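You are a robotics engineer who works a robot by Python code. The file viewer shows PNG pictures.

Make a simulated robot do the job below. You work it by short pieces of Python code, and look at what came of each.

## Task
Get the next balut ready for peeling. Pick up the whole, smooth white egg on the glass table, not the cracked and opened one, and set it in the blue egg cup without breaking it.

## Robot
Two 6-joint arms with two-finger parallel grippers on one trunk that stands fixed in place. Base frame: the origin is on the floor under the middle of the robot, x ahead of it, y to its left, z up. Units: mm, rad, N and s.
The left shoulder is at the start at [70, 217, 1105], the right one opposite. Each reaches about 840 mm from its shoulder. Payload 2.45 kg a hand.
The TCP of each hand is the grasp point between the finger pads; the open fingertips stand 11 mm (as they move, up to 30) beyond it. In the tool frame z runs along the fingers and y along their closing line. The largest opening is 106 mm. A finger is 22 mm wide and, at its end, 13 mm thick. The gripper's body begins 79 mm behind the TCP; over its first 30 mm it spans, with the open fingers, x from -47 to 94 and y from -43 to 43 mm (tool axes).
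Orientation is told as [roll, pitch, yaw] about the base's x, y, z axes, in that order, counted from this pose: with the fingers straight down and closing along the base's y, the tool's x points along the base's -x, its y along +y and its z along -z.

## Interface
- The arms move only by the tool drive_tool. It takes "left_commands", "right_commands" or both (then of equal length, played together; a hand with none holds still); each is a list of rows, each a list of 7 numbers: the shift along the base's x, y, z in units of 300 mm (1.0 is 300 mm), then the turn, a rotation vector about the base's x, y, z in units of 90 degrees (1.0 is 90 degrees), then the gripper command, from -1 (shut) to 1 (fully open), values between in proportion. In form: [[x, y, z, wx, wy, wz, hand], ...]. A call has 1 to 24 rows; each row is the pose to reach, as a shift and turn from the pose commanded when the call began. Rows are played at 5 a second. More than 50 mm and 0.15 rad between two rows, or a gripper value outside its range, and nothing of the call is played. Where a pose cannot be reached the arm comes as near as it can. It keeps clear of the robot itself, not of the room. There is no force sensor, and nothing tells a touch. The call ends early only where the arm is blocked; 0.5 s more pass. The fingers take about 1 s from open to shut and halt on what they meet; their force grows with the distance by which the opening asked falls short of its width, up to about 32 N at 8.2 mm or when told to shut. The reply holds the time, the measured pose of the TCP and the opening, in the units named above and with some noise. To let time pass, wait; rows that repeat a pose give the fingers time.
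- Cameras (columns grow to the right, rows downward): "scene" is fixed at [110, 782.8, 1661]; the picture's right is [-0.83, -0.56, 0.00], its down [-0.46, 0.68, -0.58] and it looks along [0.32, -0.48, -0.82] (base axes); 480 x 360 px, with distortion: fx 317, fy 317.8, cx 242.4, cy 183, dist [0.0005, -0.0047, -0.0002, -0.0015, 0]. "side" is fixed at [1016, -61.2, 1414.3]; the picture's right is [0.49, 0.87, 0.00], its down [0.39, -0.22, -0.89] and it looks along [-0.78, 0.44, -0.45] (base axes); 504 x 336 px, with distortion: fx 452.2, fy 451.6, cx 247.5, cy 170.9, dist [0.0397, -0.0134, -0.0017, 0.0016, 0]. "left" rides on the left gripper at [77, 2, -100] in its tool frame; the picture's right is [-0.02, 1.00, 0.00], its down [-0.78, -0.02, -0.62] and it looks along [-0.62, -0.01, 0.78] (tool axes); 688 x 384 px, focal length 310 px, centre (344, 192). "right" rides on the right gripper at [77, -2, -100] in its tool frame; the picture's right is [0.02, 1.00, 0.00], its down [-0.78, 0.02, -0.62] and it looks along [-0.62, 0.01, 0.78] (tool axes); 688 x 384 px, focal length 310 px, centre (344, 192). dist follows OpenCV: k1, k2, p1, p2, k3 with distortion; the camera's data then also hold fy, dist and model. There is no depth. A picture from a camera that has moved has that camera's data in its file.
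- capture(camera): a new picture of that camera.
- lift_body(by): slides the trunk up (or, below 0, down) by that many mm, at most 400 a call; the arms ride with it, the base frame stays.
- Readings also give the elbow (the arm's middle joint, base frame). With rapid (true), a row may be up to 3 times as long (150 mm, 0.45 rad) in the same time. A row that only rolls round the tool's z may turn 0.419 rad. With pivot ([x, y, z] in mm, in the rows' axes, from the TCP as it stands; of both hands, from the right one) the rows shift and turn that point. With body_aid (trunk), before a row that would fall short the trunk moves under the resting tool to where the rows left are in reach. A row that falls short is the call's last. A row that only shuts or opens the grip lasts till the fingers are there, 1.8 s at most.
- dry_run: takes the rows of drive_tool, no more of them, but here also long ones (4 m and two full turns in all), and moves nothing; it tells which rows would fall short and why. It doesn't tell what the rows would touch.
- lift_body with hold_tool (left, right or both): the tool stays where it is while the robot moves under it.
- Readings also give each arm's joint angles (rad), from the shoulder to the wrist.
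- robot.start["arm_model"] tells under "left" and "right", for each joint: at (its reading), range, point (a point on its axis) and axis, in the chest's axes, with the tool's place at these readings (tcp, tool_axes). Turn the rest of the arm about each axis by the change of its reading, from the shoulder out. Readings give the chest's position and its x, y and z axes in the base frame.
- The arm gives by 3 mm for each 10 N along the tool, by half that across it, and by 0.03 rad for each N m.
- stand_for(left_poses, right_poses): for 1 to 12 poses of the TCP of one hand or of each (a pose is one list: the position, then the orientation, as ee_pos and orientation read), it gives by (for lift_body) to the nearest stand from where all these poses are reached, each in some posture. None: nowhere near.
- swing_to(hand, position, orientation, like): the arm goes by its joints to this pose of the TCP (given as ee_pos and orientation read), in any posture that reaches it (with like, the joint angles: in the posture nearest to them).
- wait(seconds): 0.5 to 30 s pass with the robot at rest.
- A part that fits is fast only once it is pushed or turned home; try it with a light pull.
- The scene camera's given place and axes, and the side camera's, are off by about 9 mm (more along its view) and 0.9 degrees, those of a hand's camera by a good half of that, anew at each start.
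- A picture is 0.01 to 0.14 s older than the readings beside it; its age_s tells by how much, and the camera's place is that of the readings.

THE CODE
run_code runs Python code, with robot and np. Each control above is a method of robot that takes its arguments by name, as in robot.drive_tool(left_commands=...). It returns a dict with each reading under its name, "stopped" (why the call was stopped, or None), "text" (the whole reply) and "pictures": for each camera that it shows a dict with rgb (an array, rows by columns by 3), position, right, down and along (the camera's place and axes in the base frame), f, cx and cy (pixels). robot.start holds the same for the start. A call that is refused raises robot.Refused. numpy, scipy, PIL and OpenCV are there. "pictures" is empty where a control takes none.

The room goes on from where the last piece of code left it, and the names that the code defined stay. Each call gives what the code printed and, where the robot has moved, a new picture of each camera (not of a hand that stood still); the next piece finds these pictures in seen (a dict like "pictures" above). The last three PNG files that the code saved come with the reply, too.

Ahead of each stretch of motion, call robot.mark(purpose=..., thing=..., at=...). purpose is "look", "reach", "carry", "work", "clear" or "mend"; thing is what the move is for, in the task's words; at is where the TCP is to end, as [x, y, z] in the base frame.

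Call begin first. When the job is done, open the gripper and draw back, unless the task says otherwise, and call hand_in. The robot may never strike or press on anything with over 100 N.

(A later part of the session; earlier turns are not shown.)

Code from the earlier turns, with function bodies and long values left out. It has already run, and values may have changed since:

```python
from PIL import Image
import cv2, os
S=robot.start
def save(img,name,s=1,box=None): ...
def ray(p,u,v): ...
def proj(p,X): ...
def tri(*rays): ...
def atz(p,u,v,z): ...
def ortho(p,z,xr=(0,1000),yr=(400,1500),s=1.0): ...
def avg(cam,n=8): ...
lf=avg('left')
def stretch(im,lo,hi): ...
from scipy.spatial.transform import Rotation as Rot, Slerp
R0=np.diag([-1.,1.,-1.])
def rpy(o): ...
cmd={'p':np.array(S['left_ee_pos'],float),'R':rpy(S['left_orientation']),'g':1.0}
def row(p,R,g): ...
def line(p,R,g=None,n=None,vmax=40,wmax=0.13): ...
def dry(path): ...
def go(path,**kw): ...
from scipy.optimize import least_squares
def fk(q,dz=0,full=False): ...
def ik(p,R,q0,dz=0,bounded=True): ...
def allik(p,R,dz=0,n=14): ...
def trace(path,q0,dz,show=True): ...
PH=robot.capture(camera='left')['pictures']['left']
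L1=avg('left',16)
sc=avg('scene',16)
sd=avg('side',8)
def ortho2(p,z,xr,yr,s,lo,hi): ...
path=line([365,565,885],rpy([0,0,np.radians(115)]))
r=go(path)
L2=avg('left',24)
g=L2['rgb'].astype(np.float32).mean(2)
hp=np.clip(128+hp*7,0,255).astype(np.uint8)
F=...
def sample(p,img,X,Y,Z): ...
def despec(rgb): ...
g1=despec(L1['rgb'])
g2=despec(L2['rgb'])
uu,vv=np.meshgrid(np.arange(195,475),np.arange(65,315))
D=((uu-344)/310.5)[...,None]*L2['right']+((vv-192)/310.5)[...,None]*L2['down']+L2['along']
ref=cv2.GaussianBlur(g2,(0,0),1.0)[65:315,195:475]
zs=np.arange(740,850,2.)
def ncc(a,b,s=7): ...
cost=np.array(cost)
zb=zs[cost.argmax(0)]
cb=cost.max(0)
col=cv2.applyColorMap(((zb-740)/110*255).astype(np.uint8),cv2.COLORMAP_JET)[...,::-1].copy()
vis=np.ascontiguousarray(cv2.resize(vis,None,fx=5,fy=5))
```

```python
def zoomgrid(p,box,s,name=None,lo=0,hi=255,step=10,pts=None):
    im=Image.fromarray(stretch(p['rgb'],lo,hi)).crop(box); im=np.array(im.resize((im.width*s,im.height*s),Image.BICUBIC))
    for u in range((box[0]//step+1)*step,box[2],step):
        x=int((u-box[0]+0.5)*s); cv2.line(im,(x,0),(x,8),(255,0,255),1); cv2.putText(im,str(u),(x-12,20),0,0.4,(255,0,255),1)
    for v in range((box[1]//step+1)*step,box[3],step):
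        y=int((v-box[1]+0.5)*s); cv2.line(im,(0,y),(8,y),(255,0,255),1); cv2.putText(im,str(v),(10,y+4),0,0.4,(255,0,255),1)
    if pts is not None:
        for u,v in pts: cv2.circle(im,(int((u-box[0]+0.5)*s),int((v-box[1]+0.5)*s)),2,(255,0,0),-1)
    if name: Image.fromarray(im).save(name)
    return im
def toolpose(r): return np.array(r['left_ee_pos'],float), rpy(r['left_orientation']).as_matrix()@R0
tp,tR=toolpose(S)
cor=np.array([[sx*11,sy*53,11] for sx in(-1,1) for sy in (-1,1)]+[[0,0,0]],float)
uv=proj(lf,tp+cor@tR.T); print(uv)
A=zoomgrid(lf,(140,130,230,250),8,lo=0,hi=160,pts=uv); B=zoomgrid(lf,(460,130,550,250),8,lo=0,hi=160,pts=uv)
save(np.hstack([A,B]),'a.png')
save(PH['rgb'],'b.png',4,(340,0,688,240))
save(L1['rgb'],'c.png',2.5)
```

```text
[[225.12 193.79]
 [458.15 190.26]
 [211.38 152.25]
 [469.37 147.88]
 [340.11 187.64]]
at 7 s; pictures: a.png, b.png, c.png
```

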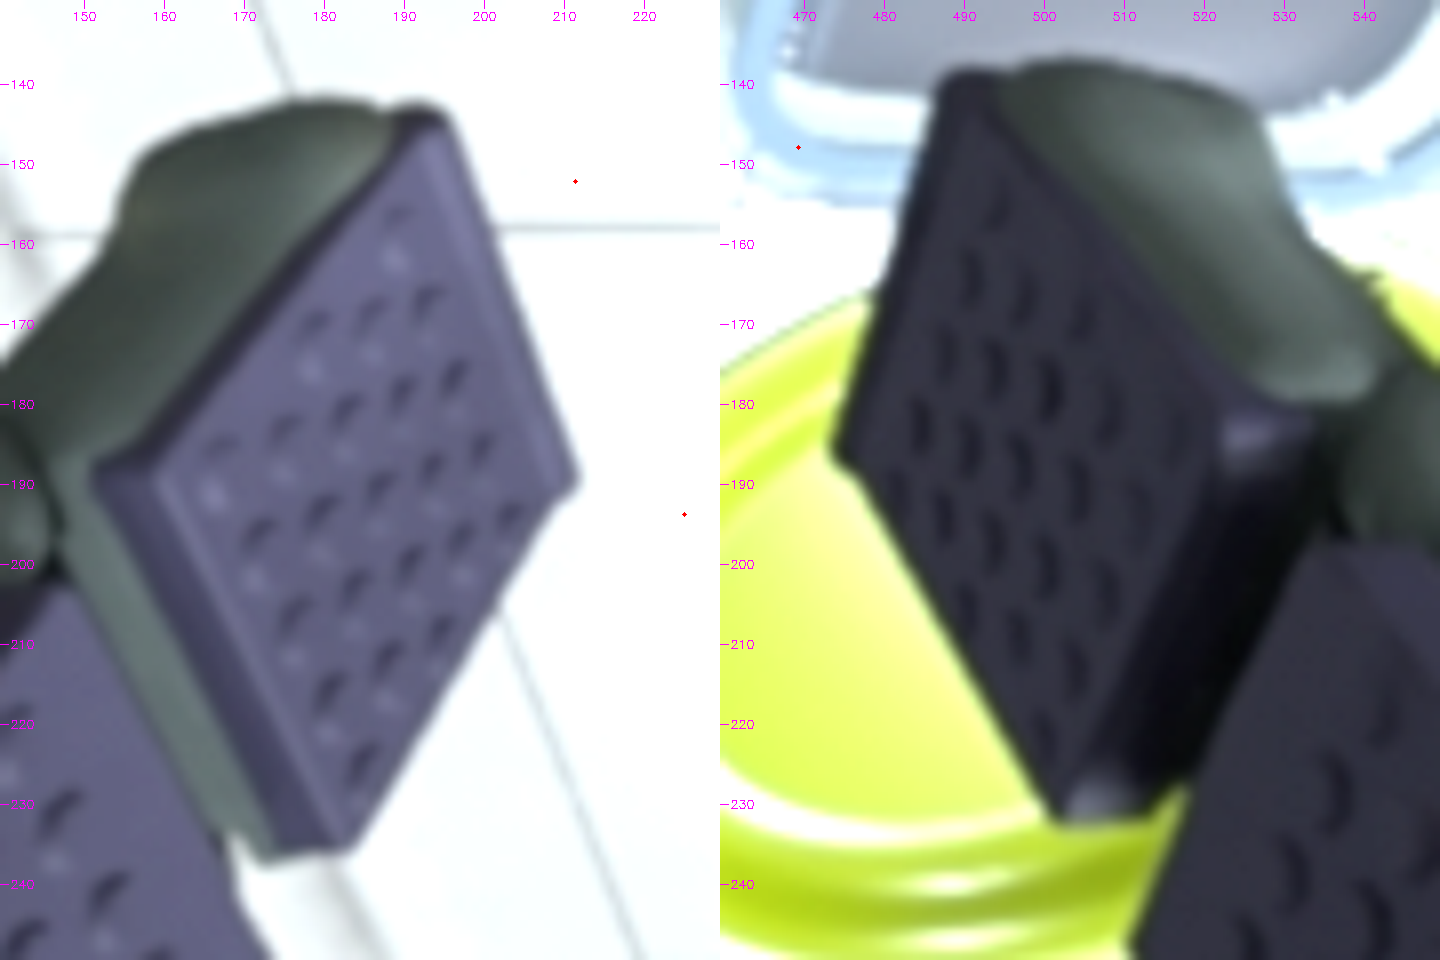

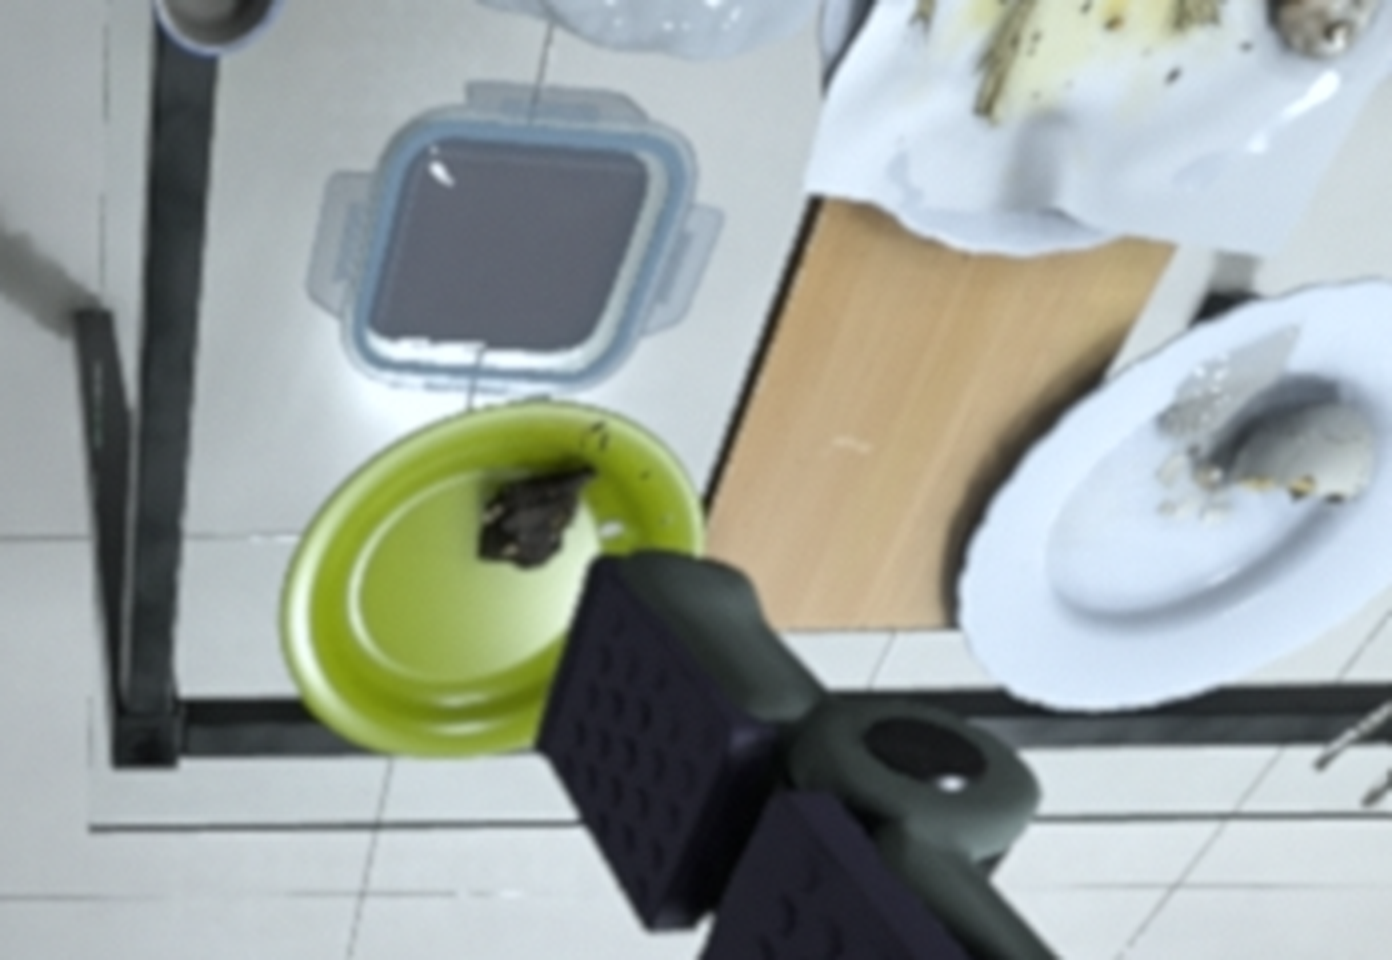

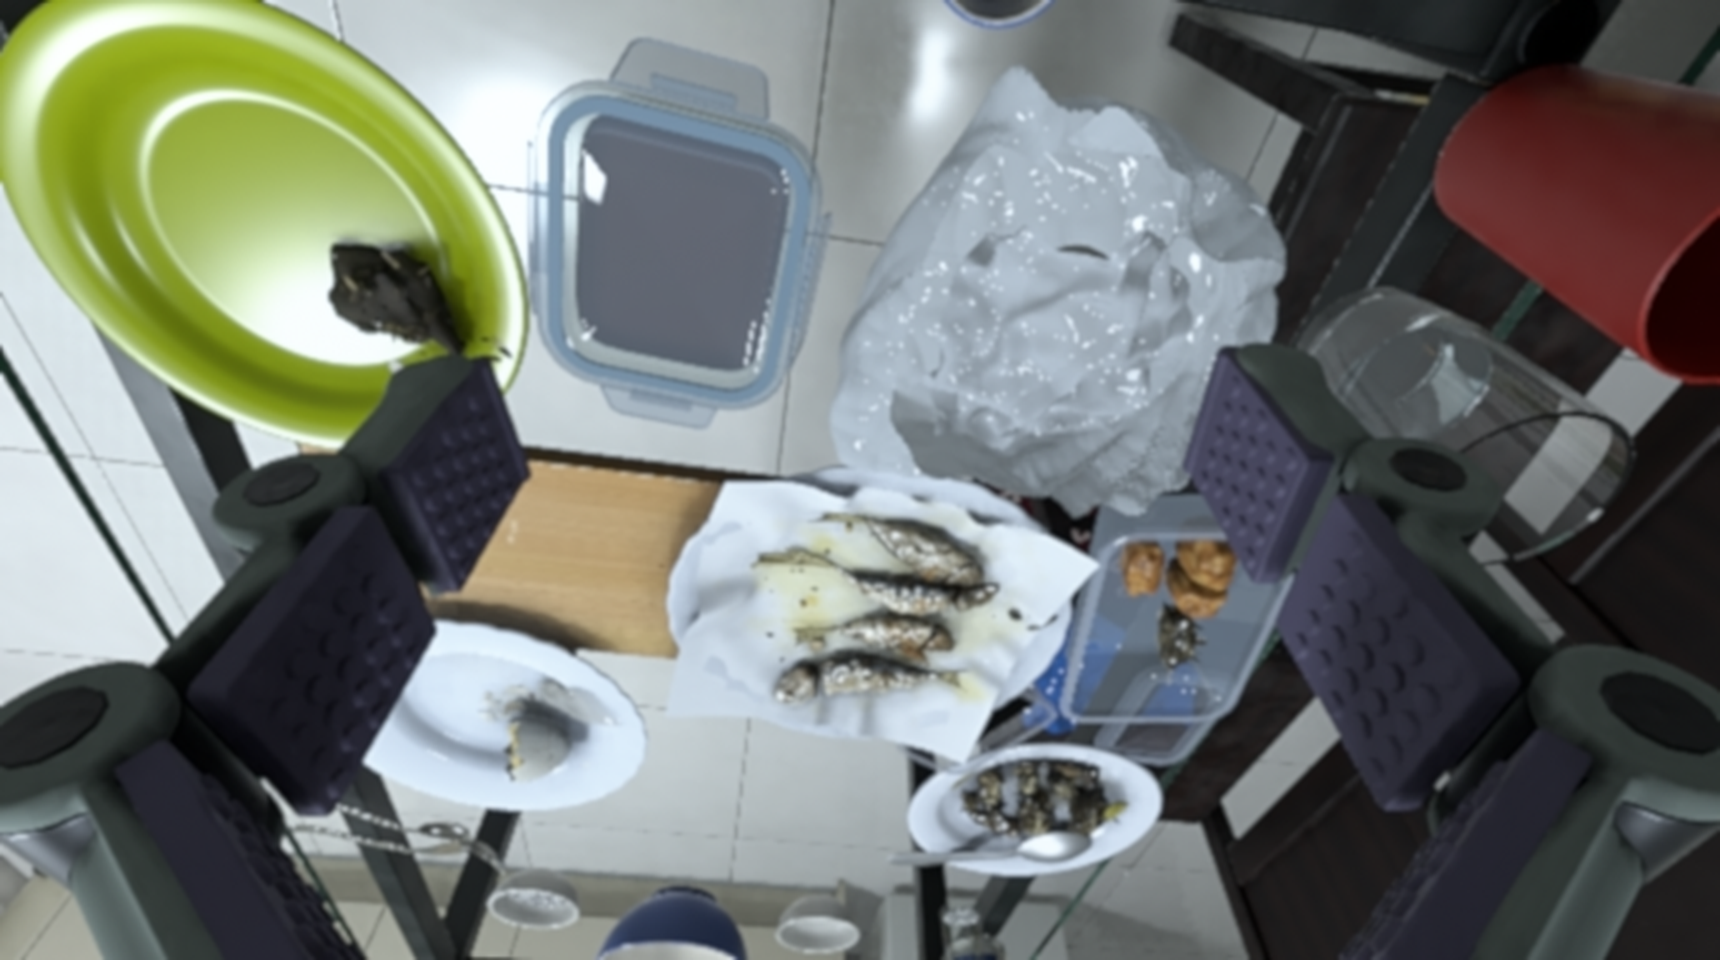

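```python
V={'L0':lf,'PH':PH,'L1':L1,'L2':L2,'sc':avg('scene',6),'sd':sd}
V['sc']=sc
obs={
'scratch':{'L0':(624,168.7),'PH':(552.5,111),'L1':(204.8,212.8),'L2':(18.8,247),'sc':(82,311.7)},
'paper1':{'L0':(631,96.7),'PH':(541.5,48.5),'L1':(289.6,192.8),'sc':(136.7,305)},
'paper2':{'L1':(438.8,226.4),'L2':(345.2,326)},
'flap':{'L0':(508.3,55.7),'PH':(456.8,21),'L1':(332,85.2),'L2':(216,129.6)},
'gcorner':{'L0':(367.3,271.7),'PH':(362.5,207),'sc':(116,181)},
'spot':{'L1':(406,245),'L2':(304.8,330.8),'sd':(414.4,196.6)},
'dot1':{'PH':(633.5,18.7),'L1':(308,254),'L2':(175.5,318)},
'dot2':{'PH':(618.5,5.7),'L1':(321.5,241),'L2':(195,307.5)},
'tile':{'L2':(272.6,94.5),'L1':(326,93),'L0':(461,156),'PH':(457.5,134)},
'gcorner2':{'sc':(313.2,304.2),'sd':(259,208)},
'leg2':{'L2':(645,114),'sd':(273,218)},
}
def montage(obs,V,name,h=10,s=9):
    rows=[]
    for k,d in obs.items():
        tiles=[]
        for c,(u,v) in d.items():
            img=V[c]['rgb']; M=np.array([[1/s,0,u-h-0.5+0.5/s],[0,1/s,v-h-0.5+0.5/s]])
            t=cv2.warpAffine(img,M,(2*h*s,2*h*s),flags=cv2.INTER_CUBIC|cv2.WARP_INVERSE_MAP)
            lo,hi=np.percentile(t,1),np.percentile(t,99); t=stretch(t,lo-5,hi+5).copy()
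            cv2.drawMarker(t,(h*s,h*s),(255,0,0),0,10,1); cv2.putText(t,k+' '+c,(2,12),0,0.45,(255,0,255),1); tiles.append(t)
        rows+=tiles
    while len(rows)%8: rows.append(np.zeros_like(rows[0]))
    Image.fromarray(np.vstack([np.hstack(rows[i:i+8]) for i in range(0,len(rows),8)])).save(name)
montage(obs,V,'a.png')
```

```text
at 7 s; pictures: a.png
```

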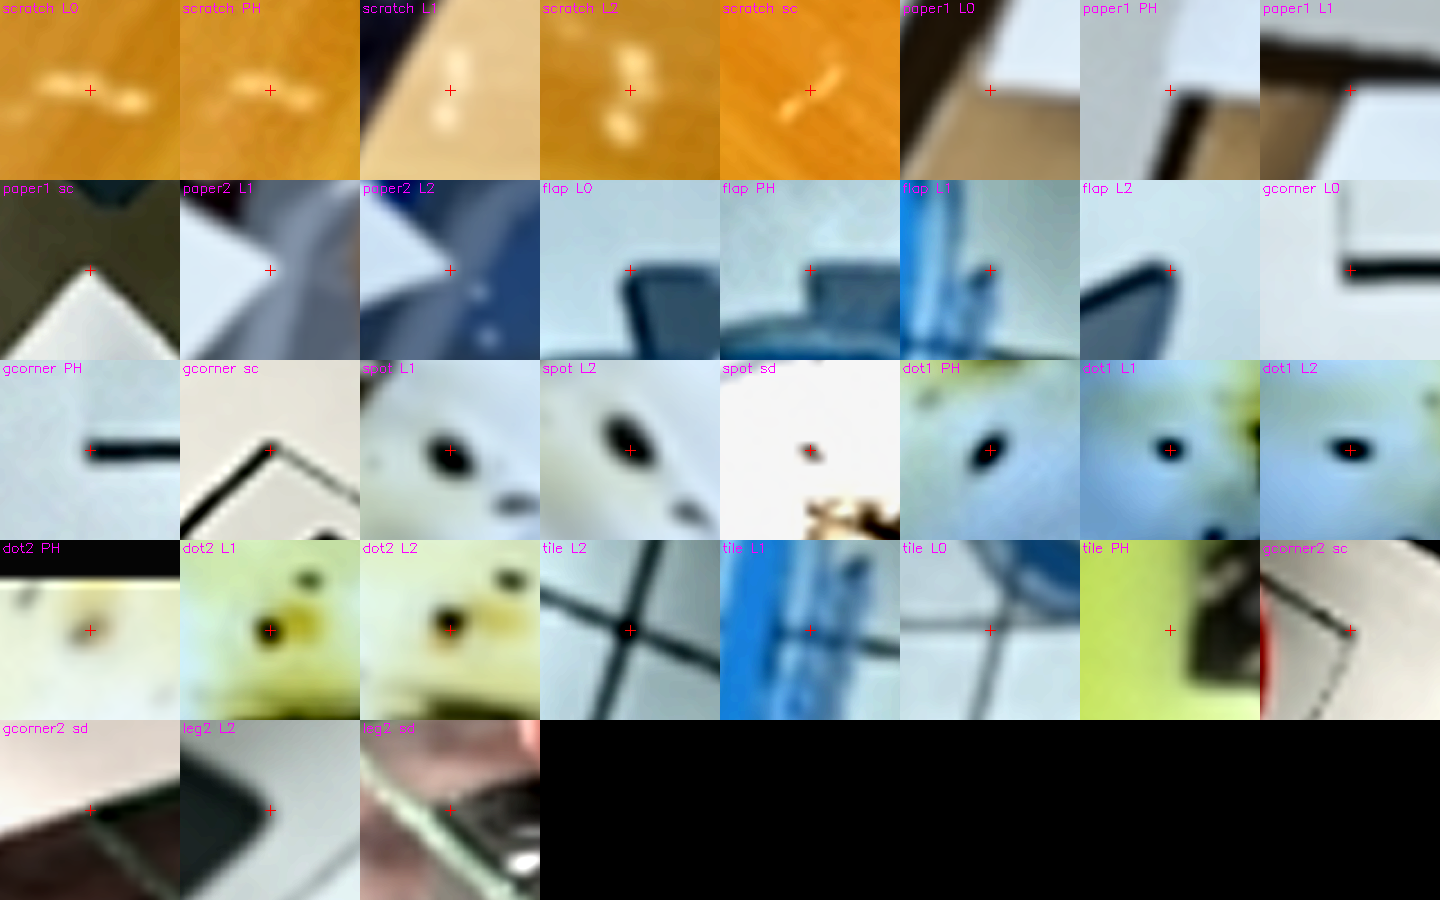

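```python
from scipy.ndimage import map_coordinates
obs={
'scr1':{'L0':(624+4.6,168.7+1.3),'PH':(552.5+3.8,111+0.8),'L1':(204.8-0.5,212.8+2.9),'L2':(18.8-0.9,247+4.2),'sc':(82-2.1,311.7+2.2)},
'paper1':{'L0':(630.2,96.7),'PH':(541.2,48.5),'L1':(289.3,192.2),'sc':(136.7,304.7)},
'paper2':{'L1':(439.5,226.4),'L2':(345.4,325.8)},
'flap':{'L0':(508.3,55.7),'PH':(456.8,21),'L1':(331.6,85.2),'L2':(215.6,129.4)},
'gcorner':{'L0':(367,271.7),'PH':(362.4,207.1),'sc':(116.1,181)},
'spot':{'L1':(406,245.6),'L2':(304.8,329.9),'sd':(414.6,196.8)},
'dot1':{'PH':(633.3,18.8),'L1':(308,253.9),'L2':(175.5,317.9)},
'dot2':{'PH':(618.3,5.9),'L1':(321.4,241.1),'L2':(195,306.5)},
'tile':{'L2':(272.5,94.5),'L1':(324.5,93.6)},
'gcorner2':{'sc':(313.5,304.7),'sd':(258.8,208.8)},
'btip':{'L1':(406.3,27),'L2':(332.4,78)},
}
def rimpts(p,c,r0,r1,a0,a1,n=24):
    im=p['rgb'].astype(float); b=im[...,2]-im[...,0]; out=[]
    for a in np.radians(np.linspace(a0,a1,n)):
        rr=np.arange(r0,r1,0.1); u=c[0]+rr*np.cos(a); v=c[1]+rr*np.sin(a)
        ok=(v>1.5)
        if ok.sum()<len(rr)*0.95: continue
        s=map_coordinates(b,[v-0.5,u-0.5],order=3); k=s.argmax()
        if 3<k<len(rr)-4: out.append((u[k],v[k]))
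    return np.array(out)
rim={'L0':rimpts(lf,(421.5,20),22,34,-20,200),'L2':rimpts(L2,(325,2),48,62,0,180),'L1':rimpts(L1,(399,-17),23,32,40,140,12),'PH':rimpts(PH,(394.5,-4),13,21,25,155,10)}
ims=[zoomgrid(lf,(380,0,470,70),6,pts=rim['L0']-0.5),zoomgrid(L2,(260,0,400,70),6,pts=rim['L2']-0.5)]
ims2=[zoomgrid(L1,(360,0,450,30),6,pts=rim['L1']-0.5),zoomgrid(PH,(330,0,470,30),6,pts=rim['PH']-0.5)]
save(np.vstack([np.hstack(ims),np.hstack(ims2)]),'a.png')
save(np.hstack([zoomgrid(sd,(325,230,362,278),20),zoomgrid(sc,(195,228,235,276),20)]),'b.png')
```

```text
at 7 s; pictures: a.png, b.png
```

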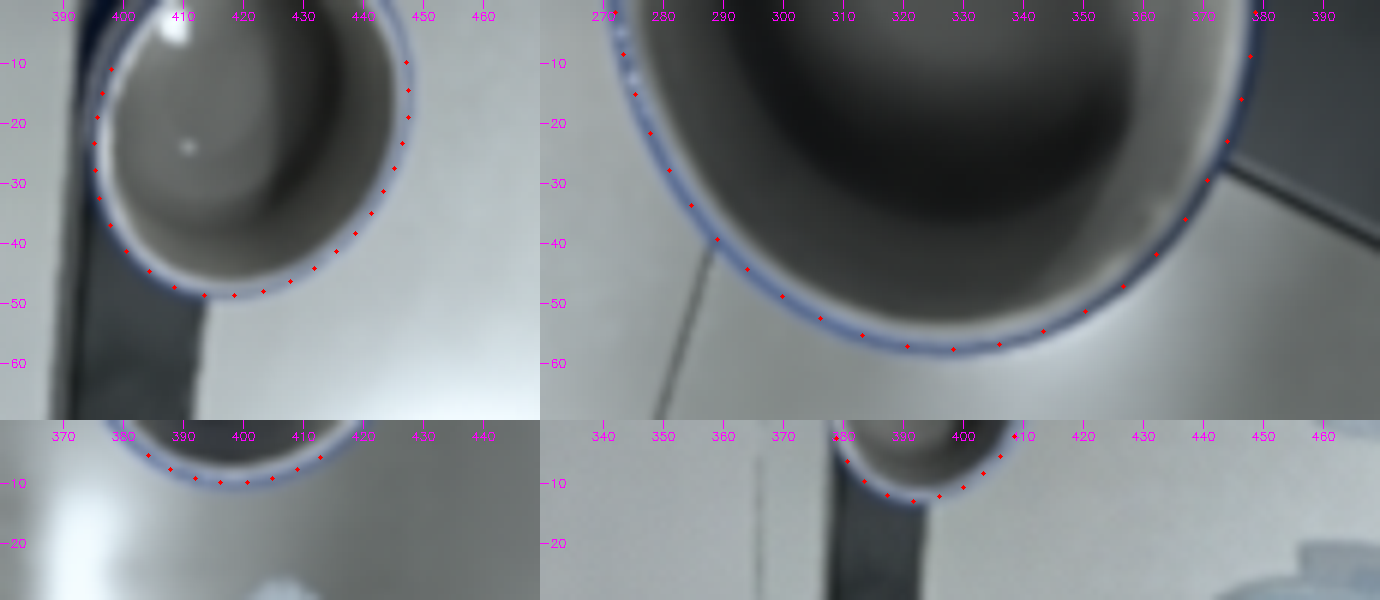

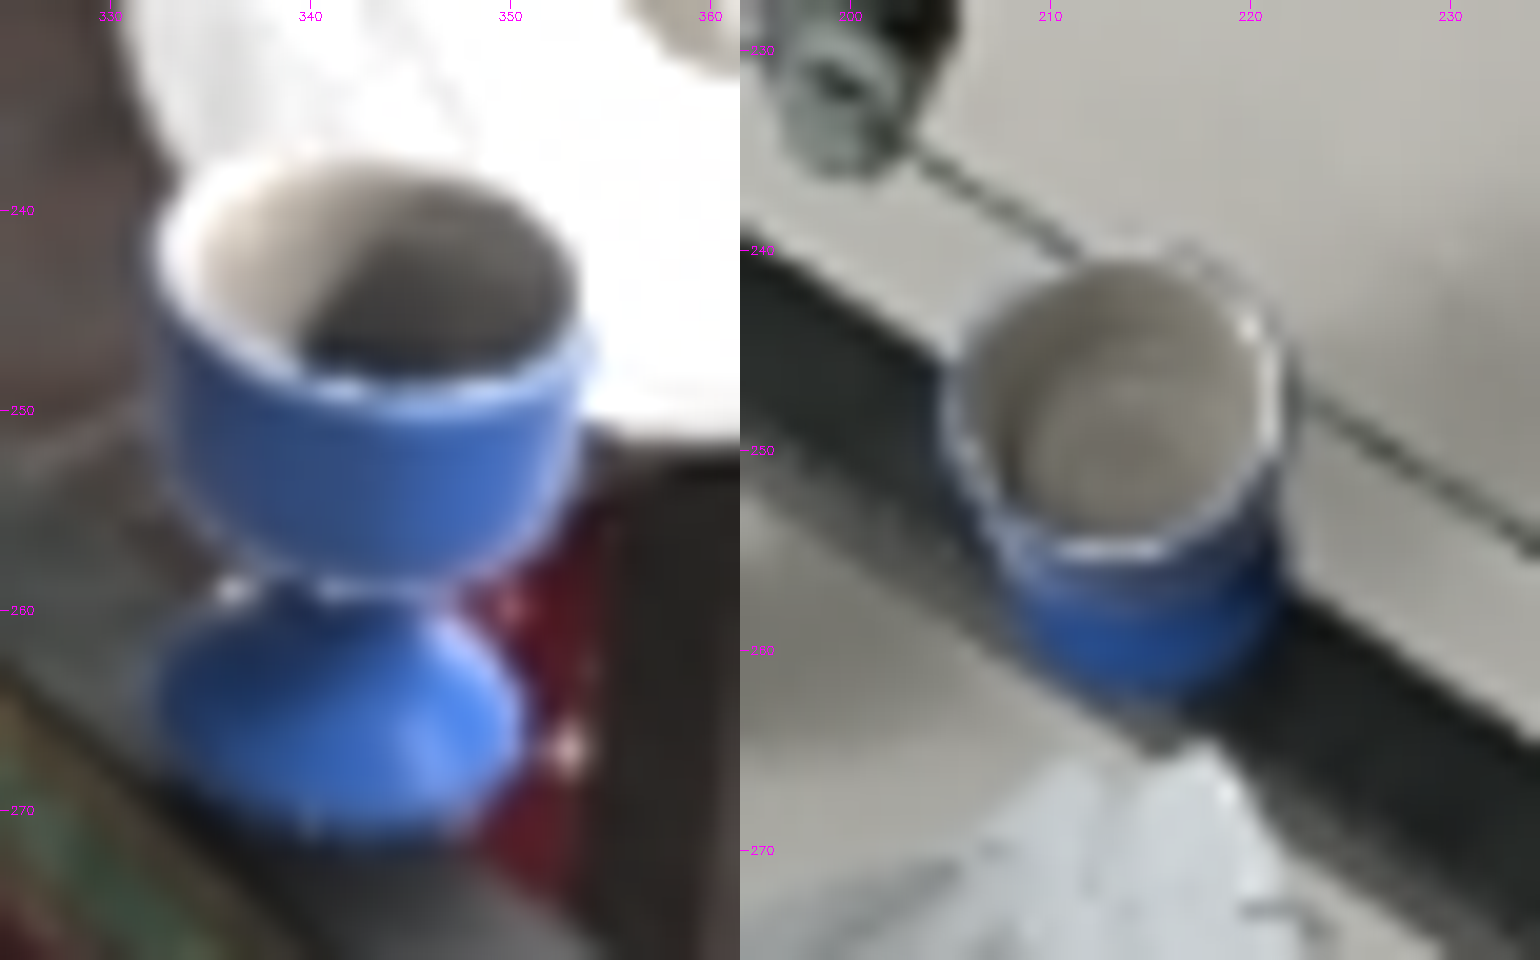

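```python
def cam_apply(p,x):
    # x: 3 shift (camera axes right,down,along), 3 rotvec (camera axes)
    B=np.stack([p['right'],p['down'],p['along']],1); U,_,Vt=np.linalg.svd(B); B=U@Vt
    q=dict(p); q['position']=np.array(p['position'])+B@x[:3]
    Bn=B@Rot.from_rotvec(x[3:6]).as_matrix(); q['right'],q['down'],q['along']=Bn.T
    return q
obs['cupc']={'sd':(343.5,244),'sc':(213.85,248.15)}
obs['cupb']={'sd':(341.85,265.75)}
names=[k for k in obs if k not in('cupc','cupb')]
X0={k:tri(*[ray(V[c],*uv) for c,uv in obs[k].items()])[0] for k in names}
fing_uv=np.array([[211.7,190.5],[474.2,187.2],[195.5,143.8],[487.5,139.5]])  # far(-x) pair, near(+x) pair
fix=[('sd',(302.7,168.3),[400.9,452.4-59,1037.5]),('sd',(352.3,155.3),[400.9,452.4+59,1037.5]),('sd',(60,286.7),[605.7,5.8-59,1109]),('sd',(172.3,249.3),[605.7,5.8+59,1109]),('sc',(238.3,51.3),[605.7,5.8+59,1109]),('sc',(207.5,202.5),[400.9,452.4+59,1037.5])]
hv=['L0','PH','L1','L2']
def unpack(x):
    cams={}
    for i,c in enumerate(hv): cams[c]=cam_apply(cam_apply(V[c],x[:6]),x[23+6*i:29+6*i])
    cams['sc']=cam_apply(V['sc'],x[6:12]); cams['sd']=cam_apply(V['sd'],x[12:18])
    return cams,x[18:21],x[21],x[22],x[23+6*len(hv):].reshape(-1,3)
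def res(x,wf=1.0,verbose=False):
    cams,cc,cr,zt,P=unpack(x); r=[]
    for k,X in zip(names,P):
        for c,uv in obs[k].items():
            e=(proj(cams[c],X)[0]-uv); r+=list(e/0.6)
            if verbose: print(k,c,e,X)
    r.append(P[names.index('tile')][2]/3)
    r.append((P[names.index('gcorner')][2]-(zt-4))/2); r.append((P[names.index('gcorner2')][2]-(zt-2))/3)
    for c,uv in obs['cupc'].items(): r+=list((proj(cams[c],cc)[0]-uv)/0.5)
    r+=list((proj(cams['sd'],[cc[0],cc[1],zt+2])[0]-obs['cupb']['sd'])/0.8)
    for c,pp in rim.items():
        for u,v in pp:
            X=atz(cams[c],u,v,cc[2]); d=np.linalg.norm(X-cams[c]['position'])
            r.append((np.hypot(*(X-cc)[:2])-cr)/(d/310)/0.8)
    for c,uv,X in fix:
        e=proj(cams[c],X)[0]-uv; r+=list(e/1.5)
        if verbose: print('fix',c,e)
    e=proj(cam_apply(V['L0'],x[:6]),tp+np.array([[-10,-53,11],[-10,53,11],[10,-53,11],[10,53,11]])@tR.T)-fing_uv
    if verbose: print('fing',e)
    r+=list(wf*e.ravel()/3)
    r+=list(x[:3]/[4,4,9])+list(x[3:6]/0.008)
    for o in (6,12): r+=list(x[o:o+3]/[7,7,14])+list(x[o+3:o+6]/0.014)
    for i in range(len(hv)): r+=list(x[23+6*i:26+6*i]/0.7)+list(x[26+6*i:29+6*i]/0.002)
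    return np.array(r)
x0=np.r_[np.zeros(18),386,528,811,25,750,np.zeros(6*len(hv)),np.concatenate([X0[k] for k in names])]
np.set_printoptions(precision=3)
for wf in (0,1):
    s=least_squares(res,x0,args=(wf,),x_scale='jac',loss='soft_l1')
    cov=np.linalg.inv(s.jac.T@s.jac); sg=np.sqrt(np.diag(cov))
    print('wf',wf,'cost',s.cost,'\nhand',s.x[:6],sg[:6],'\nsc',s.x[6:12],'\nsd',s.x[12:18],'\ncup',s.x[18:23],sg[18:23])
np.set_printoptions(precision=1)
res(s.x,1,True); XB=s.x
```

```text
wf 0 cost 14.318962973034264 
hand [ 1.624  0.975 12.659 -0.009 -0.004  0.001] [0.89  2.263 2.67  0.004 0.004 0.004] 
sc [-4.615 -2.896 -5.579 -0.003 -0.003  0.017] 
sd [-5.982 -7.13   6.752 -0.005  0.     0.005] 
cup [393.1   526.444 812.819  23.924 749.87 ] [0.76  0.8   2.885 0.285 3.723]
wf 1 cost 17.358049155344084 
hand [ 0.732  0.182 14.143 -0.008 -0.004  0.003] [0.74  0.885 1.211 0.003 0.004 0.004] 
sc [-5.363 -3.093 -5.837 -0.004 -0.002  0.018] 
sd [-5.397 -8.295  5.848 -0.007 -0.     0.006] 
cup [393.401 526.473 810.846  23.984 747.827] [0.742 0.724 2.135 0.257 3.085]
scr1 L0 [ 0.2 -0.2] [602.7 863.8 762.4]
scr1 PH [-0.1  0.1] [602.7 863.8 762.4]
scr1 L1 [0.1 0. ] [602.7 863.8 762.4]
scr1 L2 [-0.2 -0.1] [602.7 863.8 762.4]
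scr1 sc [0.  0.1] [602.7 863.8 762.4]
paper1 L0 [-0.1 -0.1] [472.6 763.8 807. ]
paper1 PH [-0.9 -0.3] [472.6 763.8 807. ]
paper1 L1 [0.  1.1] [472.6 763.8 807. ]
paper1 sc [-0.5  0. ] [472.6 763.8 807. ]
paper2 L1 [0.2 0. ] [267.9 792.2 807. ]
paper2 L2 [-0.1 -0. ] [267.9 792.2 807. ]
flap L0 [-0.2  0.5] [436.2 633.9 775.2]
flap PH [ 0.4 -0.1] [436.2 633.9 775.2]
flap L1 [0.5 0.5] [436.2 633.9 775.2]
flap L2 [ 0.  -0.3] [436.2 633.9 775.2]
gcorner L0 [-0. -0.] [860.6 488.6 743.6]
gcorner PH [0.2 0.2] [860.6 488.6 743.6]
gcorner sc [0.3 0. ] [860.6 488.6 743.6]
spot L1 [0.1 0.1] [291.  863.2 782.6]
spot L2 [-0.1 -0.2] [291.  863.2 782.6]
spot sd [-0.1 -0.2] [291.  863.2 782.6]
dot1 PH [0.1 0.1] [440.8 916.  773.1]
dot1 L1 [ 0.  -0.1] [440.8 916.  773.1]
dot1 L2 [0.  0.1] [440.8 916.  773.1]
dot2 PH [ 0.1 -0. ] [422.3 884.2 771. ]
dot2 L1 [-0.1 -0.3] [422.3 884.2 771. ]
dot2 L2 [0.  0.1] [422.3 884.2 771. ]
tile L2 [0.4 0.4] [449.3 947.5   0.1]
tile L1 [-0.7 -0.4] [449.3 947.5   0.1]
gcorner2 sc [-0. -0.] [ 81.3 492.1 745.1]
gcorner2 sd [-0.  -0.1] [ 81.3 492.1 745.1]
btip L1 [-0.4 -0.4] [375.3 565.2 785.3]
btip L2 [0.2 0.3] [375.3 565.2 785.3]
fix sd [-0.8  0.1]
fix sd [-1.2 -0.5]
fix sd [ 0.3 -1.1]
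fix sd [-0.5  0.2]
fix sc [0.4 0.3]
fix sc [-0.6 -0.6]
fing [[-0.8 -1. ]
 [-3.1 -2.4]
 [-0.5  3.3]
 [-3.7  1.7]]
at 7 s; pictures: none, as the robot has not moved
```

```python
C,cupc,cupr,zt,_=unpack(XB)
def hand(p): return cam_apply(p,XB[:6])
for k,(a,b) in F.items(): print(k,tri(ray(C['L1'],*a),ray(C['L2'],*b)))
def sweep(pa,pb,box,name,zs=np.arange(730,840,1.5),sig=5,thr=0.6):
    ga=despec(pa['rgb']); gb=despec(pb['rgb'])
    uu,vv=np.meshgrid(np.arange(box[0],box[2])+0.5,np.arange(box[1],box[3])+0.5)
    D=((uu-344)/310.5)[...,None]*pa['right']+((vv-192)/310.5)[...,None]*pa['down']+pa['along']
    ref=cv2.GaussianBlur(ga,(0,0),1.0)[box[1]:box[3],box[0]:box[2]]
    pb=dict(pb); pb['cx']-=0.5; pb['cy']-=0.5
    cost=[]
    for z in zs:
        t=(z-pa['position'][2])/D[...,2]; P=pa['position']+D*t[...,None]
        w=sample(pb,gb,P[...,0],P[...,1],P[...,2])
        cost.append(ncc(np.clip(ref,110,210).astype(np.float64),np.clip(w,110,210).astype(np.float64),sig))
    cost=np.array(cost); zb=zs[cost.argmax(0)]; cb=cost.max(0)
    col=cv2.applyColorMap(((zb-zs[0])/(zs[-1]-zs[0])*255).astype(np.uint8),cv2.COLORMAP_JET)[...,::-1].copy(); col[cb<thr]=128
    vis=(0.35*col+0.65*stretch(pa['rgb'],80,200)[box[1]:box[3],box[0]:box[2]]).astype(np.uint8)[::-1,::-1]
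    vis=np.ascontiguousarray(cv2.resize(vis,None,fx=5,fy=5)); H,W=zb.shape
    for r_ in range(6,H,10):
        for c_ in range(6,W,10):
            if cb[H-1-r_,W-1-c_]>thr: cv2.putText(vis,'%d'%zb[H-1-r_,W-1-c_],(c_*5-15,r_*5+5),0,0.45,(0,0,0),1)
    save(vis,name)
sweep(C['L2'],C['L1'],(195,65,475,315),'a.png')
# outline of patch
def contour(p,box,level,up=10):
    g=p['rgb'].astype(np.float32).mean(2)[box[1]:box[3],box[0]:box[2]]
    g=cv2.resize(g,None,fx=up,fy=up,interpolation=cv2.INTER_CUBIC)
    cs,_=cv2.findContours((g<level).astype(np.uint8),cv2.RETR_EXTERNAL,cv2.CHAIN_APPROX_NONE)
    c=max(cs,key=len)[:,0,:]; return (c+0.5)/up+np.array(box[:2])
c2=contour(L2,(335,165,383,203),130); c1=contour(L1,(418,92,448,108),135); cs_=contour(sd,(350,217,368,238),215)
for c in (c2,c1,cs_): print(c[::max(1,len(c)//24)].tolist())
```

```text
A (array([340.1, 630.2, 786. ]), [2.0, 2.0])
B (array([318.3, 624.5, 803.4]), [3.7, 3.7])
dark2 (array([367.1, 642.9, 772.8]), [0.2, 0.2])
spot (array([374.3, 708.7, 769.9]), [0.2, 0.2])
tip (array([375.2, 565.4, 784.8]), [0.3, 0.3])
corner (array([395. , 728.2, 752.7]), [5.0, 5.0])
band (array([293.8, 624.7, 763.8]), [0.2, 0.2])
bandend (array([311.2, 639. , 801.9]), [0.1, 0.1])
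band2end (array([293.5, 671. , 795.8]), [0.2, 0.2])
[[353.65, 172.55], [349.85, 173.15], [346.05, 174.15], [342.25, 175.55], [341.85, 179.15], [344.35, 182.75], [348.05, 185.05], [351.85, 186.45], [355.65, 188.45], [359.45, 190.45], [363.25, 193.05], [367.05, 195.45], [370.85, 197.25], [374.65, 198.45], [378.45, 198.95], [379.95, 196.45], [379.15, 192.65], [377.55, 188.85], [375.55, 185.05], [372.95, 181.35], [369.55, 178.25], [365.75, 175.65], [361.95, 174.15], [358.15, 173.15], [354.35, 172.55]]
[[429.05, 98.25], [427.55, 98.45], [426.05, 98.65], [424.55, 99.15], [424.95, 100.35], [426.45, 100.65], [427.95, 100.75], [429.45, 100.85], [430.95, 101.15], [432.45, 101.45], [433.95, 101.55], [435.45, 101.75], [436.95, 102.35], [438.45, 102.65], [439.95, 103.15], [441.45, 103.45], [442.55, 102.85], [441.35, 101.55], [439.85, 100.75], [438.35, 100.05], [436.85, 99.35], [435.35, 98.65], [433.85, 98.45], [432.35, 98.25], [430.85, 98.25], [429.35, 98.25]]
[[356.35, 220.65], [355.45, 221.85], [355.05, 223.05], [354.85, 224.25], [354.65, 225.45], [354.85, 226.65], [355.05, 227.85], [355.45, 229.05], [356.25, 230.25], [357.45, 231.45], [358.35, 232.65], [359.55, 233.15], [360.75, 233.75], [361.95, 233.75], [361.95, 232.75], [361.65, 231.55], [361.35, 230.35], [361.25, 229.15], [361.25, 227.95], [361.15, 226.75], [360.75, 225.55], [359.65, 224.35], [358.65, 223.15], [357.95, 221.95], [356.95, 220.85]]
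at 7 s; pictures: a.png
```

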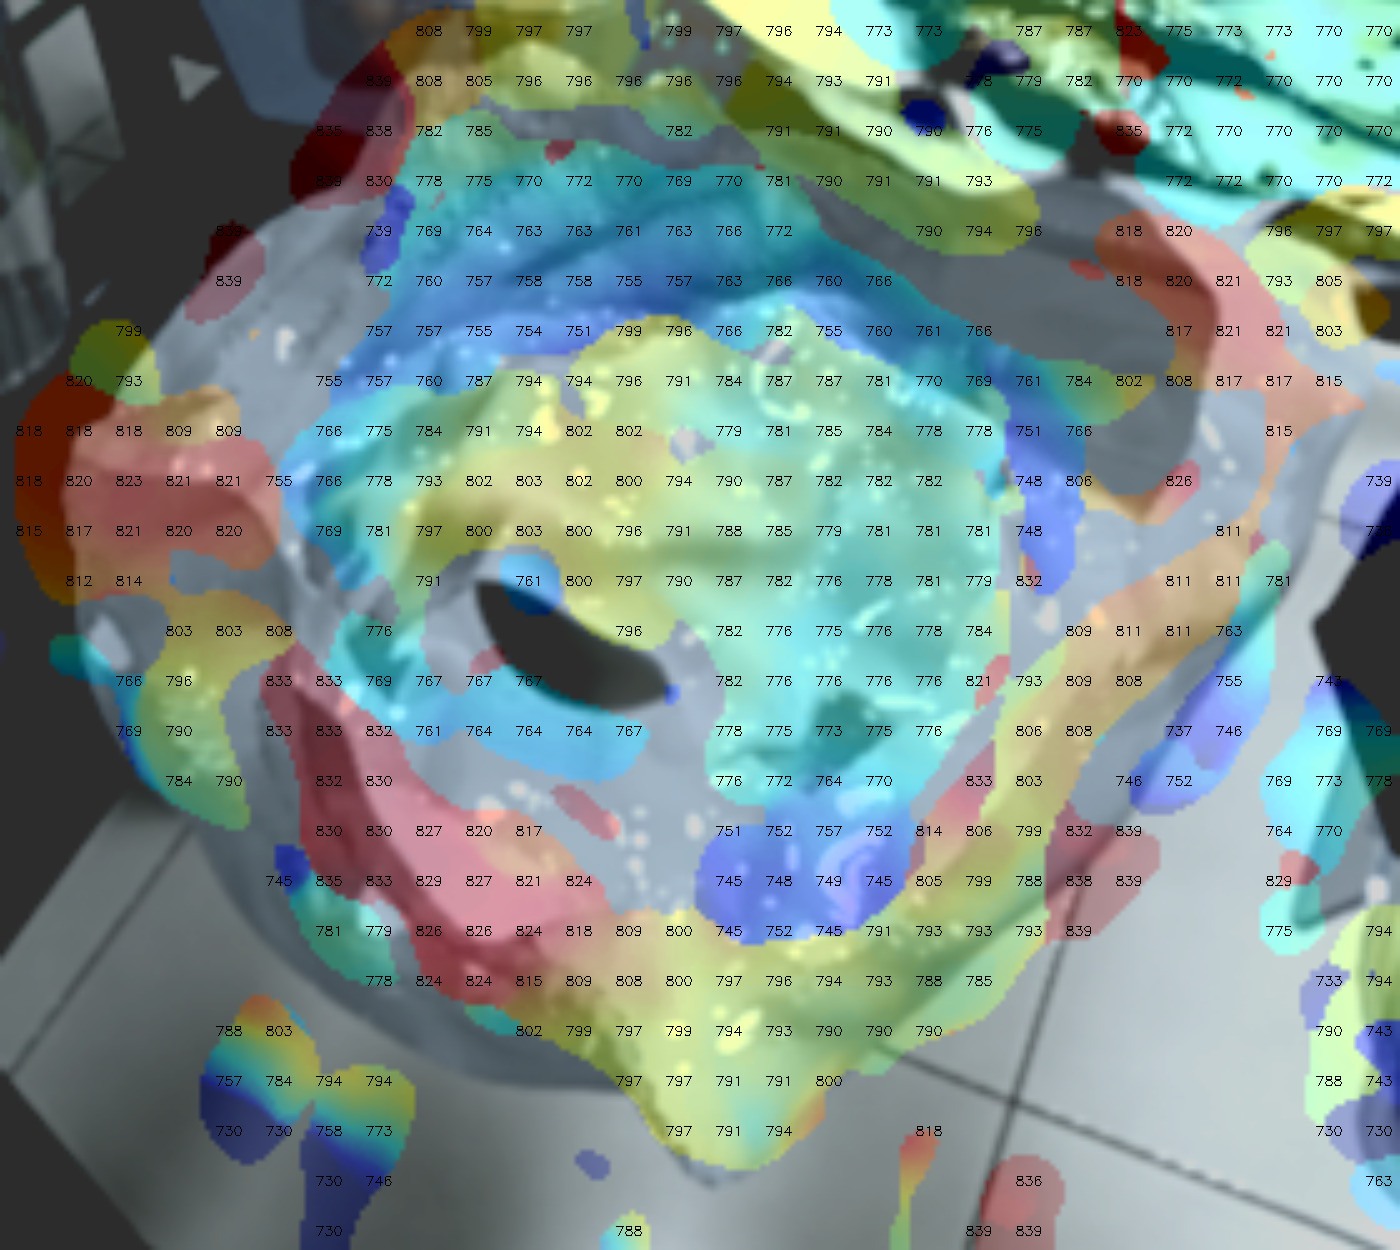

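```python
sil={'L2':np.array([[353.65,172.55],[349.85,173.15],[346.05,174.15],[343.5,175.1],[379.8,195.5],[379.15,192.65],[377.55,188.85],[375.55,185.05],[372.95,181.35],[369.55,178.25],[365.75,175.65],[361.95,174.15],[358.15,173.15]]),
'L1':np.array([[429.05,98.25],[426.05,98.65],[441.35,101.55],[439.85,100.75],[438.35,100.05],[436.85,99.35],[435.35,98.65],[432.35,98.25]]),
'sd':np.array([[355.45,221.85],[354.85,224.25],[354.65,225.45],[355.05,227.85],[356.25,230.25],[357.45,231.45],[359.55,233.15],[360.75,233.75]])}
rays={c:[ray(C[c],*uv) for uv in pp] for c,pp in sil.items()}
def eggres(x,verbose=False):
    c=x[:3];a,b,yaw,pit=x[3:7]
    R=Rot.from_euler('yz',[-pit,yaw]).as_matrix(); M=np.diag([1/a,1/b,1/b])@R.T
    r=[]
    for k,rr in rays.items():
        for o,d in rr:
            o2=M@(o-c); d2=M@d; d2/=np.linalg.norm(d2)
            dist=np.linalg.norm(o2-(o2@d2)*d2)
            r.append((dist-1)*b/{'L2':0.3,'L1':0.5,'sd':1.2}[k])
    if verbose: print(np.array(r))
    bottom=c[2]-np.sqrt((a*np.sin(pit))**2+(b*np.cos(pit))**2)
    return np.r_[r,(a-30)/3,(b-22.5)/2,pit/0.15,(bottom-751)/4]
for y0 in range(0,180,30):
    s=least_squares(eggres,[320,650,773,30,22.5,np.radians(y0),0]); print(y0,s.x[:5],np.degrees(s.x[5:]),round(s.cost,2), np.sqrt(np.diag(np.linalg.inv(s.jac.T@s.jac))))
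for z in (760,770,780,790): print(atz(C['sc'],205.3,317,z))
```

```text
0 [319.5 656.1 774.   22.1  23.1] [25.9 -1.5] 7.73 [1.  1.9 1.  1.2 1.6 0.8 0.1]
30 [316.7 661.8 772.5  29.4  23. ] [473.4   0.8] 2.59 [1.5 2.6 1.5 2.6 1.2 0.1 0.1]
60 [316.7 661.8 772.5  29.4  23. ] [113.4   0.8] 2.59 [1.5 2.6 1.5 2.6 1.2 0.1 0.1]
90 [316.7 661.8 772.5  29.4  23. ] [113.4   0.8] 2.59 [1.5 2.6 1.5 2.6 1.2 0.1 0.1]
120 [316.7 661.8 772.5  29.4  23. ] [113.4   0.8] 2.59 [1.5 2.6 1.5 2.6 1.2 0.1 0.1]
150 [316.7 661.8 772.5  29.4  23. ] [113.4   0.8] 2.59 [1.5 2.6 1.5 2.6 1.2 0.1 0.1]
[312.7 684.2 760. ]
[310.5 685.4 770. ]
[308.3 686.5 780. ]
[306.1 687.6 790. ]
at 7 s; pictures: none, as the robot has not moved
```

```python
np.set_printoptions(precision=2)
qnow=np.array(r['left_joint angles'])
def ori(yaw,tilt): # tilt>0: fingers point ahead (camera below)
    return Rot.from_euler('z',np.radians(yaw))*Rot.from_euler('y',-np.radians(tilt))
qg,e=ik(np.array([317,661,782.]),ori(113,0),qnow,200); print('grasp',qg,e)
for z in (810,850,880,900): print(z,ik(np.array([317,661,z*1.]),ori(113,0),qg,200))
for tilt in (90,70,-70,-90):
    for yaw in range(-180,180,30):
        R=ori(yaw,tilt); zt_=R.as_matrix()@R0[:,2]
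        p=np.array([393,526.5,828.])-10*zt_
        sols=allik(p,R,200,6)
        if sols: print(tilt,yaw,'fingers',zt_,[q for q in sols])
```

```text
grasp [ 0.02  0.96  0.    0.81  1.09 -1.18  1.31] 2.097194674915446e-13
810 (array([-0.1 ,  1.05,  0.  ,  0.94,  1.19, -1.19,  1.39]), np.float64(1.9261442739576325e-13))
850 (array([-0.27,  1.21,  0.  ,  1.09,  1.38, -1.17,  1.48]), np.float64(3.688678413177801e-13))
880 (array([-0.48,  1.41,  0.  ,  1.17,  1.62, -1.07,  1.52]), np.float64(1.253846694412093e-12))
900 (array([-0.65,  1.57,  0.  ,  1.18,  1.85, -0.99,  1.5 ]), np.float64(5.625295668605287))
90 0 fingers [ 1.  0. -0.] [array([-0.41,  0.66,  0.  ,  0.96,  0.3 ,  0.96,  0.44])]
90 30 fingers [ 0.87  0.5  -0.  ] [array([-0.48,  0.49,  0.  ,  1.29, -2.05, -0.78,  2.77])]
90 60 fingers [ 0.5   0.87 -0.  ] [array([-0.27,  0.27,  0.  ,  1.28, -1.62, -1.06,  2.22])]
90 90 fingers [ 0.  1. -0.] [array([ 0.11,  0.16,  0.  ,  0.92, -1.44, -1.47,  2.11])]
70 -30 fingers [ 0.81 -0.47 -0.34] [array([-0.28,  0.88,  0.  ,  0.81,  2.7 , -1.13, -2.17])]
70 0 fingers [ 0.94  0.   -0.34] [array([-0.69,  0.92,  0.  ,  1.37,  0.6 ,  0.49,  0.34]), array([-0.69,  0.92,  0.  ,  1.37, -2.54, -0.49, -2.8 ])]
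70 30 fingers [ 0.81  0.47 -0.34] [array([-0.65,  0.72,  0.  ,  1.63, -1.21, -0.56,  2.17]), array([-0.65,  0.72,  0.  ,  1.63,  1.93,  0.56, -0.97])]
70 60 fingers [ 0.47  0.81 -0.34] [array([-0.39,  0.41,  0.  ,  1.62, -0.97, -1.  ,  1.77])]
70 90 fingers [ 0.    0.94 -0.34] [array([-0.03,  0.24,  0.  ,  1.34, -0.99, -1.43,  1.8 ])]
70 120 fingers [-0.47  0.81 -0.34] [array([ 0.43,  0.23,  0.  ,  0.73, -0.89, -1.73,  2.06])]
-70 -180 fingers [ 0.94  0.   -0.34] [array([-0.69,  0.92,  0.  ,  1.37, -2.54, -0.49,  0.34]), array([-0.69,  0.92,  0.  ,  1.37,  0.6 ,  0.49, -2.8 ])]
-70 -150 fingers [ 0.81  0.47 -0.34] [array([-0.65,  0.72,  0.  ,  1.63, -1.21, -0.56, -0.97]), array([-0.65,  0.72,  0.  ,  1.63,  1.93,  0.56,  2.17])]
-70 -120 fingers [ 0.47  0.81 -0.34] [array([-0.39,  0.41,  0.  ,  1.62, -0.97, -1.  , -1.37])]
-70 -90 fingers [-0.    0.94 -0.34] [array([-0.03,  0.24,  0.  ,  1.34, -0.99, -1.43, -1.35])]
-70 -60 fingers [-0.47  0.81 -0.34] [array([ 0.43,  0.23,  0.  ,  0.73, -0.89, -1.73, -1.08])]
-70 150 fingers [ 0.81 -0.47 -0.34] [array([-0.27,  0.88,  0.  ,  0.81,  2.7 , -1.13,  0.98])]
-90 -180 fingers [ 1.  0. -0.] [array([-0.41,  0.66,  0.  ,  0.96, -2.84, -0.96,  0.44]), array([-0.41,  0.66,  0.  ,  0.96,  0.3 ,  0.96, -2.7 ])]
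-90 -150 fingers [ 0.87  0.5  -0.  ] [array([-0.48,  0.49,  0.  ,  1.29, -2.05, -0.78, -0.37]), array([-0.48,  0.49,  0.  ,  1.29,  1.09,  0.78,  2.77])]
-90 -120 fingers [ 0.5   0.87 -0.  ] [array([-0.27,  0.27,  0.  ,  1.28, -1.62, -1.06, -0.92])]
-90 -90 fingers [-0.  1. -0.] [array([ 0.11,  0.16,  0.  ,  0.92, -1.44, -1.47, -1.03])]
at 7 s; pictures: none, as the robot has not moved
```

```python
def gw(w): return 2*w/106.0-1
def bez(ctrl,R,g=None,n=8):
    g=cmd['g'] if g is None else g
    P=[cmd['p']]+[np.array(c,float) for c in ctrl]
    t=np.linspace(0,1,n+1)[1:]; s=0.55*t+0.45*(1-np.cos(np.pi*t))/2
    sl=Slerp([0,1],Rot.concatenate([cmd['R'],R])); out=[]
    for k in s:
        Q=list(P)
        while len(Q)>1: Q=[a+(b-a)*k for a,b in zip(Q[:-1],Q[1:])]
        out.append((Q[0],sl(min(k,1.0)),cmd['g']+(g-cmd['g'])*k))
    return out
print(cmd['p'],r['left_ee_pos'])
cmd['p']=np.array([368.0,567.5,885])
egg=np.array([316.7,661.5,772.5]); YAW=113
path=bez([[322,652,890],[egg[0],egg[1],850]],ori(YAW,0),gw(66),n=7)
d=dry(path)
if 'every row' in d['text']:
    robot.mark(purpose="reach",thing="whole white egg",at=[317,661,782])
    r=go(path)
    L3=hand(avg('left',12))
    save(L3['rgb'][::-1,::-1].copy(),'a.png',2.5)
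    sweep(L3,C['L2'],(130,0,560,260),'b.png',sig=7)
```

```text
[365. 565. 885.] [368.2, 567.5, 884.7]
left hand would fall short: row 2 (row 2: the arm can't take that pose from this posture; short by 7.0 mm and 0.0 rad; another posture of the arm reaches the last pose; with body_aid the robot looks for a place from which the rows are in reach)
at 7 s; pictures: scene, side
```

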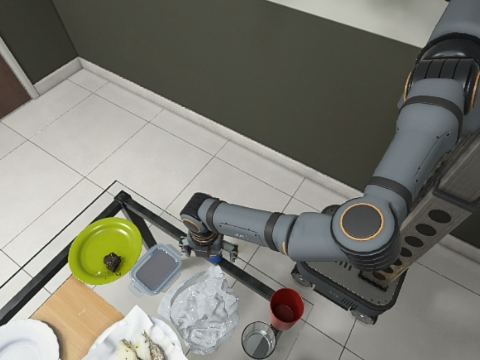

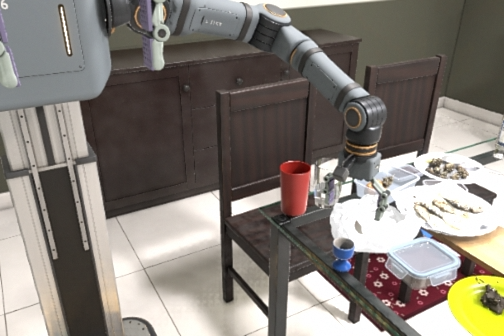

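```python
path=bez([[358,645,878],[egg[0],egg[1],850]],ori(YAW,0),gw(66),n=7)
for p,R,g in path: print(p,(g+1)*53)
d=dry(path)
if 'every row' in d['text']:
    robot.mark(purpose="reach",thing="whole white egg",at=[317,661,782])
    r=go(path)
    L3raw=avg('left',12); L3=hand(L3raw)
    save(L3['rgb'][::-1,::-1].copy(),'a.png',2.5)
    sweep(L3,C['L2'],(130,0,560,260),'b.png',sig=7)
```

```text
[365.66 582.51 883.37] 101.96586266826462
[361.33 601.42 880.39] 96.32569393101431
[354.51 620.86 875.71] 89.5741169770354
[345.34 637.66 869.45] 82.4258830229646
[334.85 649.95 862.32] 75.67430606898569
[324.71 657.55 855.43] 70.03413733173538
[316.7 661.5 850. ] 66.0
every row is in reach
clock: 9.5
left_ee_pos: [314.9, 659.6, 849.0]
left_orientation: [0.005, -0.001, 1.978]
left_grip_width: 65.8
left_joint angles: [-0.351, 1.267, 0.0, 1.129, 1.45, -1.126, 1.51]
left_elbow: [65.5, 501.8, 1211.6]
right_ee_pos: [607.1, 4.8, 1319.9]
right_orientation: [-0.002, 0.003, -0.001]
right_grip_width: 105.9
right_joint angles: [1.934, -0.36, 0.0, 0.091, 0.138, -2.0, 0.394]
right_elbow: [317.0, -111.6, 1434.2]
left joints allow a turn about the tool's z of: [4.363, -1.396]
trunk travel left (down, up): [-777.0, 163.0]
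chest position: [3.7, 2.7, 1304.7]
chest axes: [[1.0, 0.0, -0.0029], [0.0, 1.0, -0.0024], [0.0029, 0.0024, 1.0]]
at 10 s; pictures: scene, left, side, a.png
```

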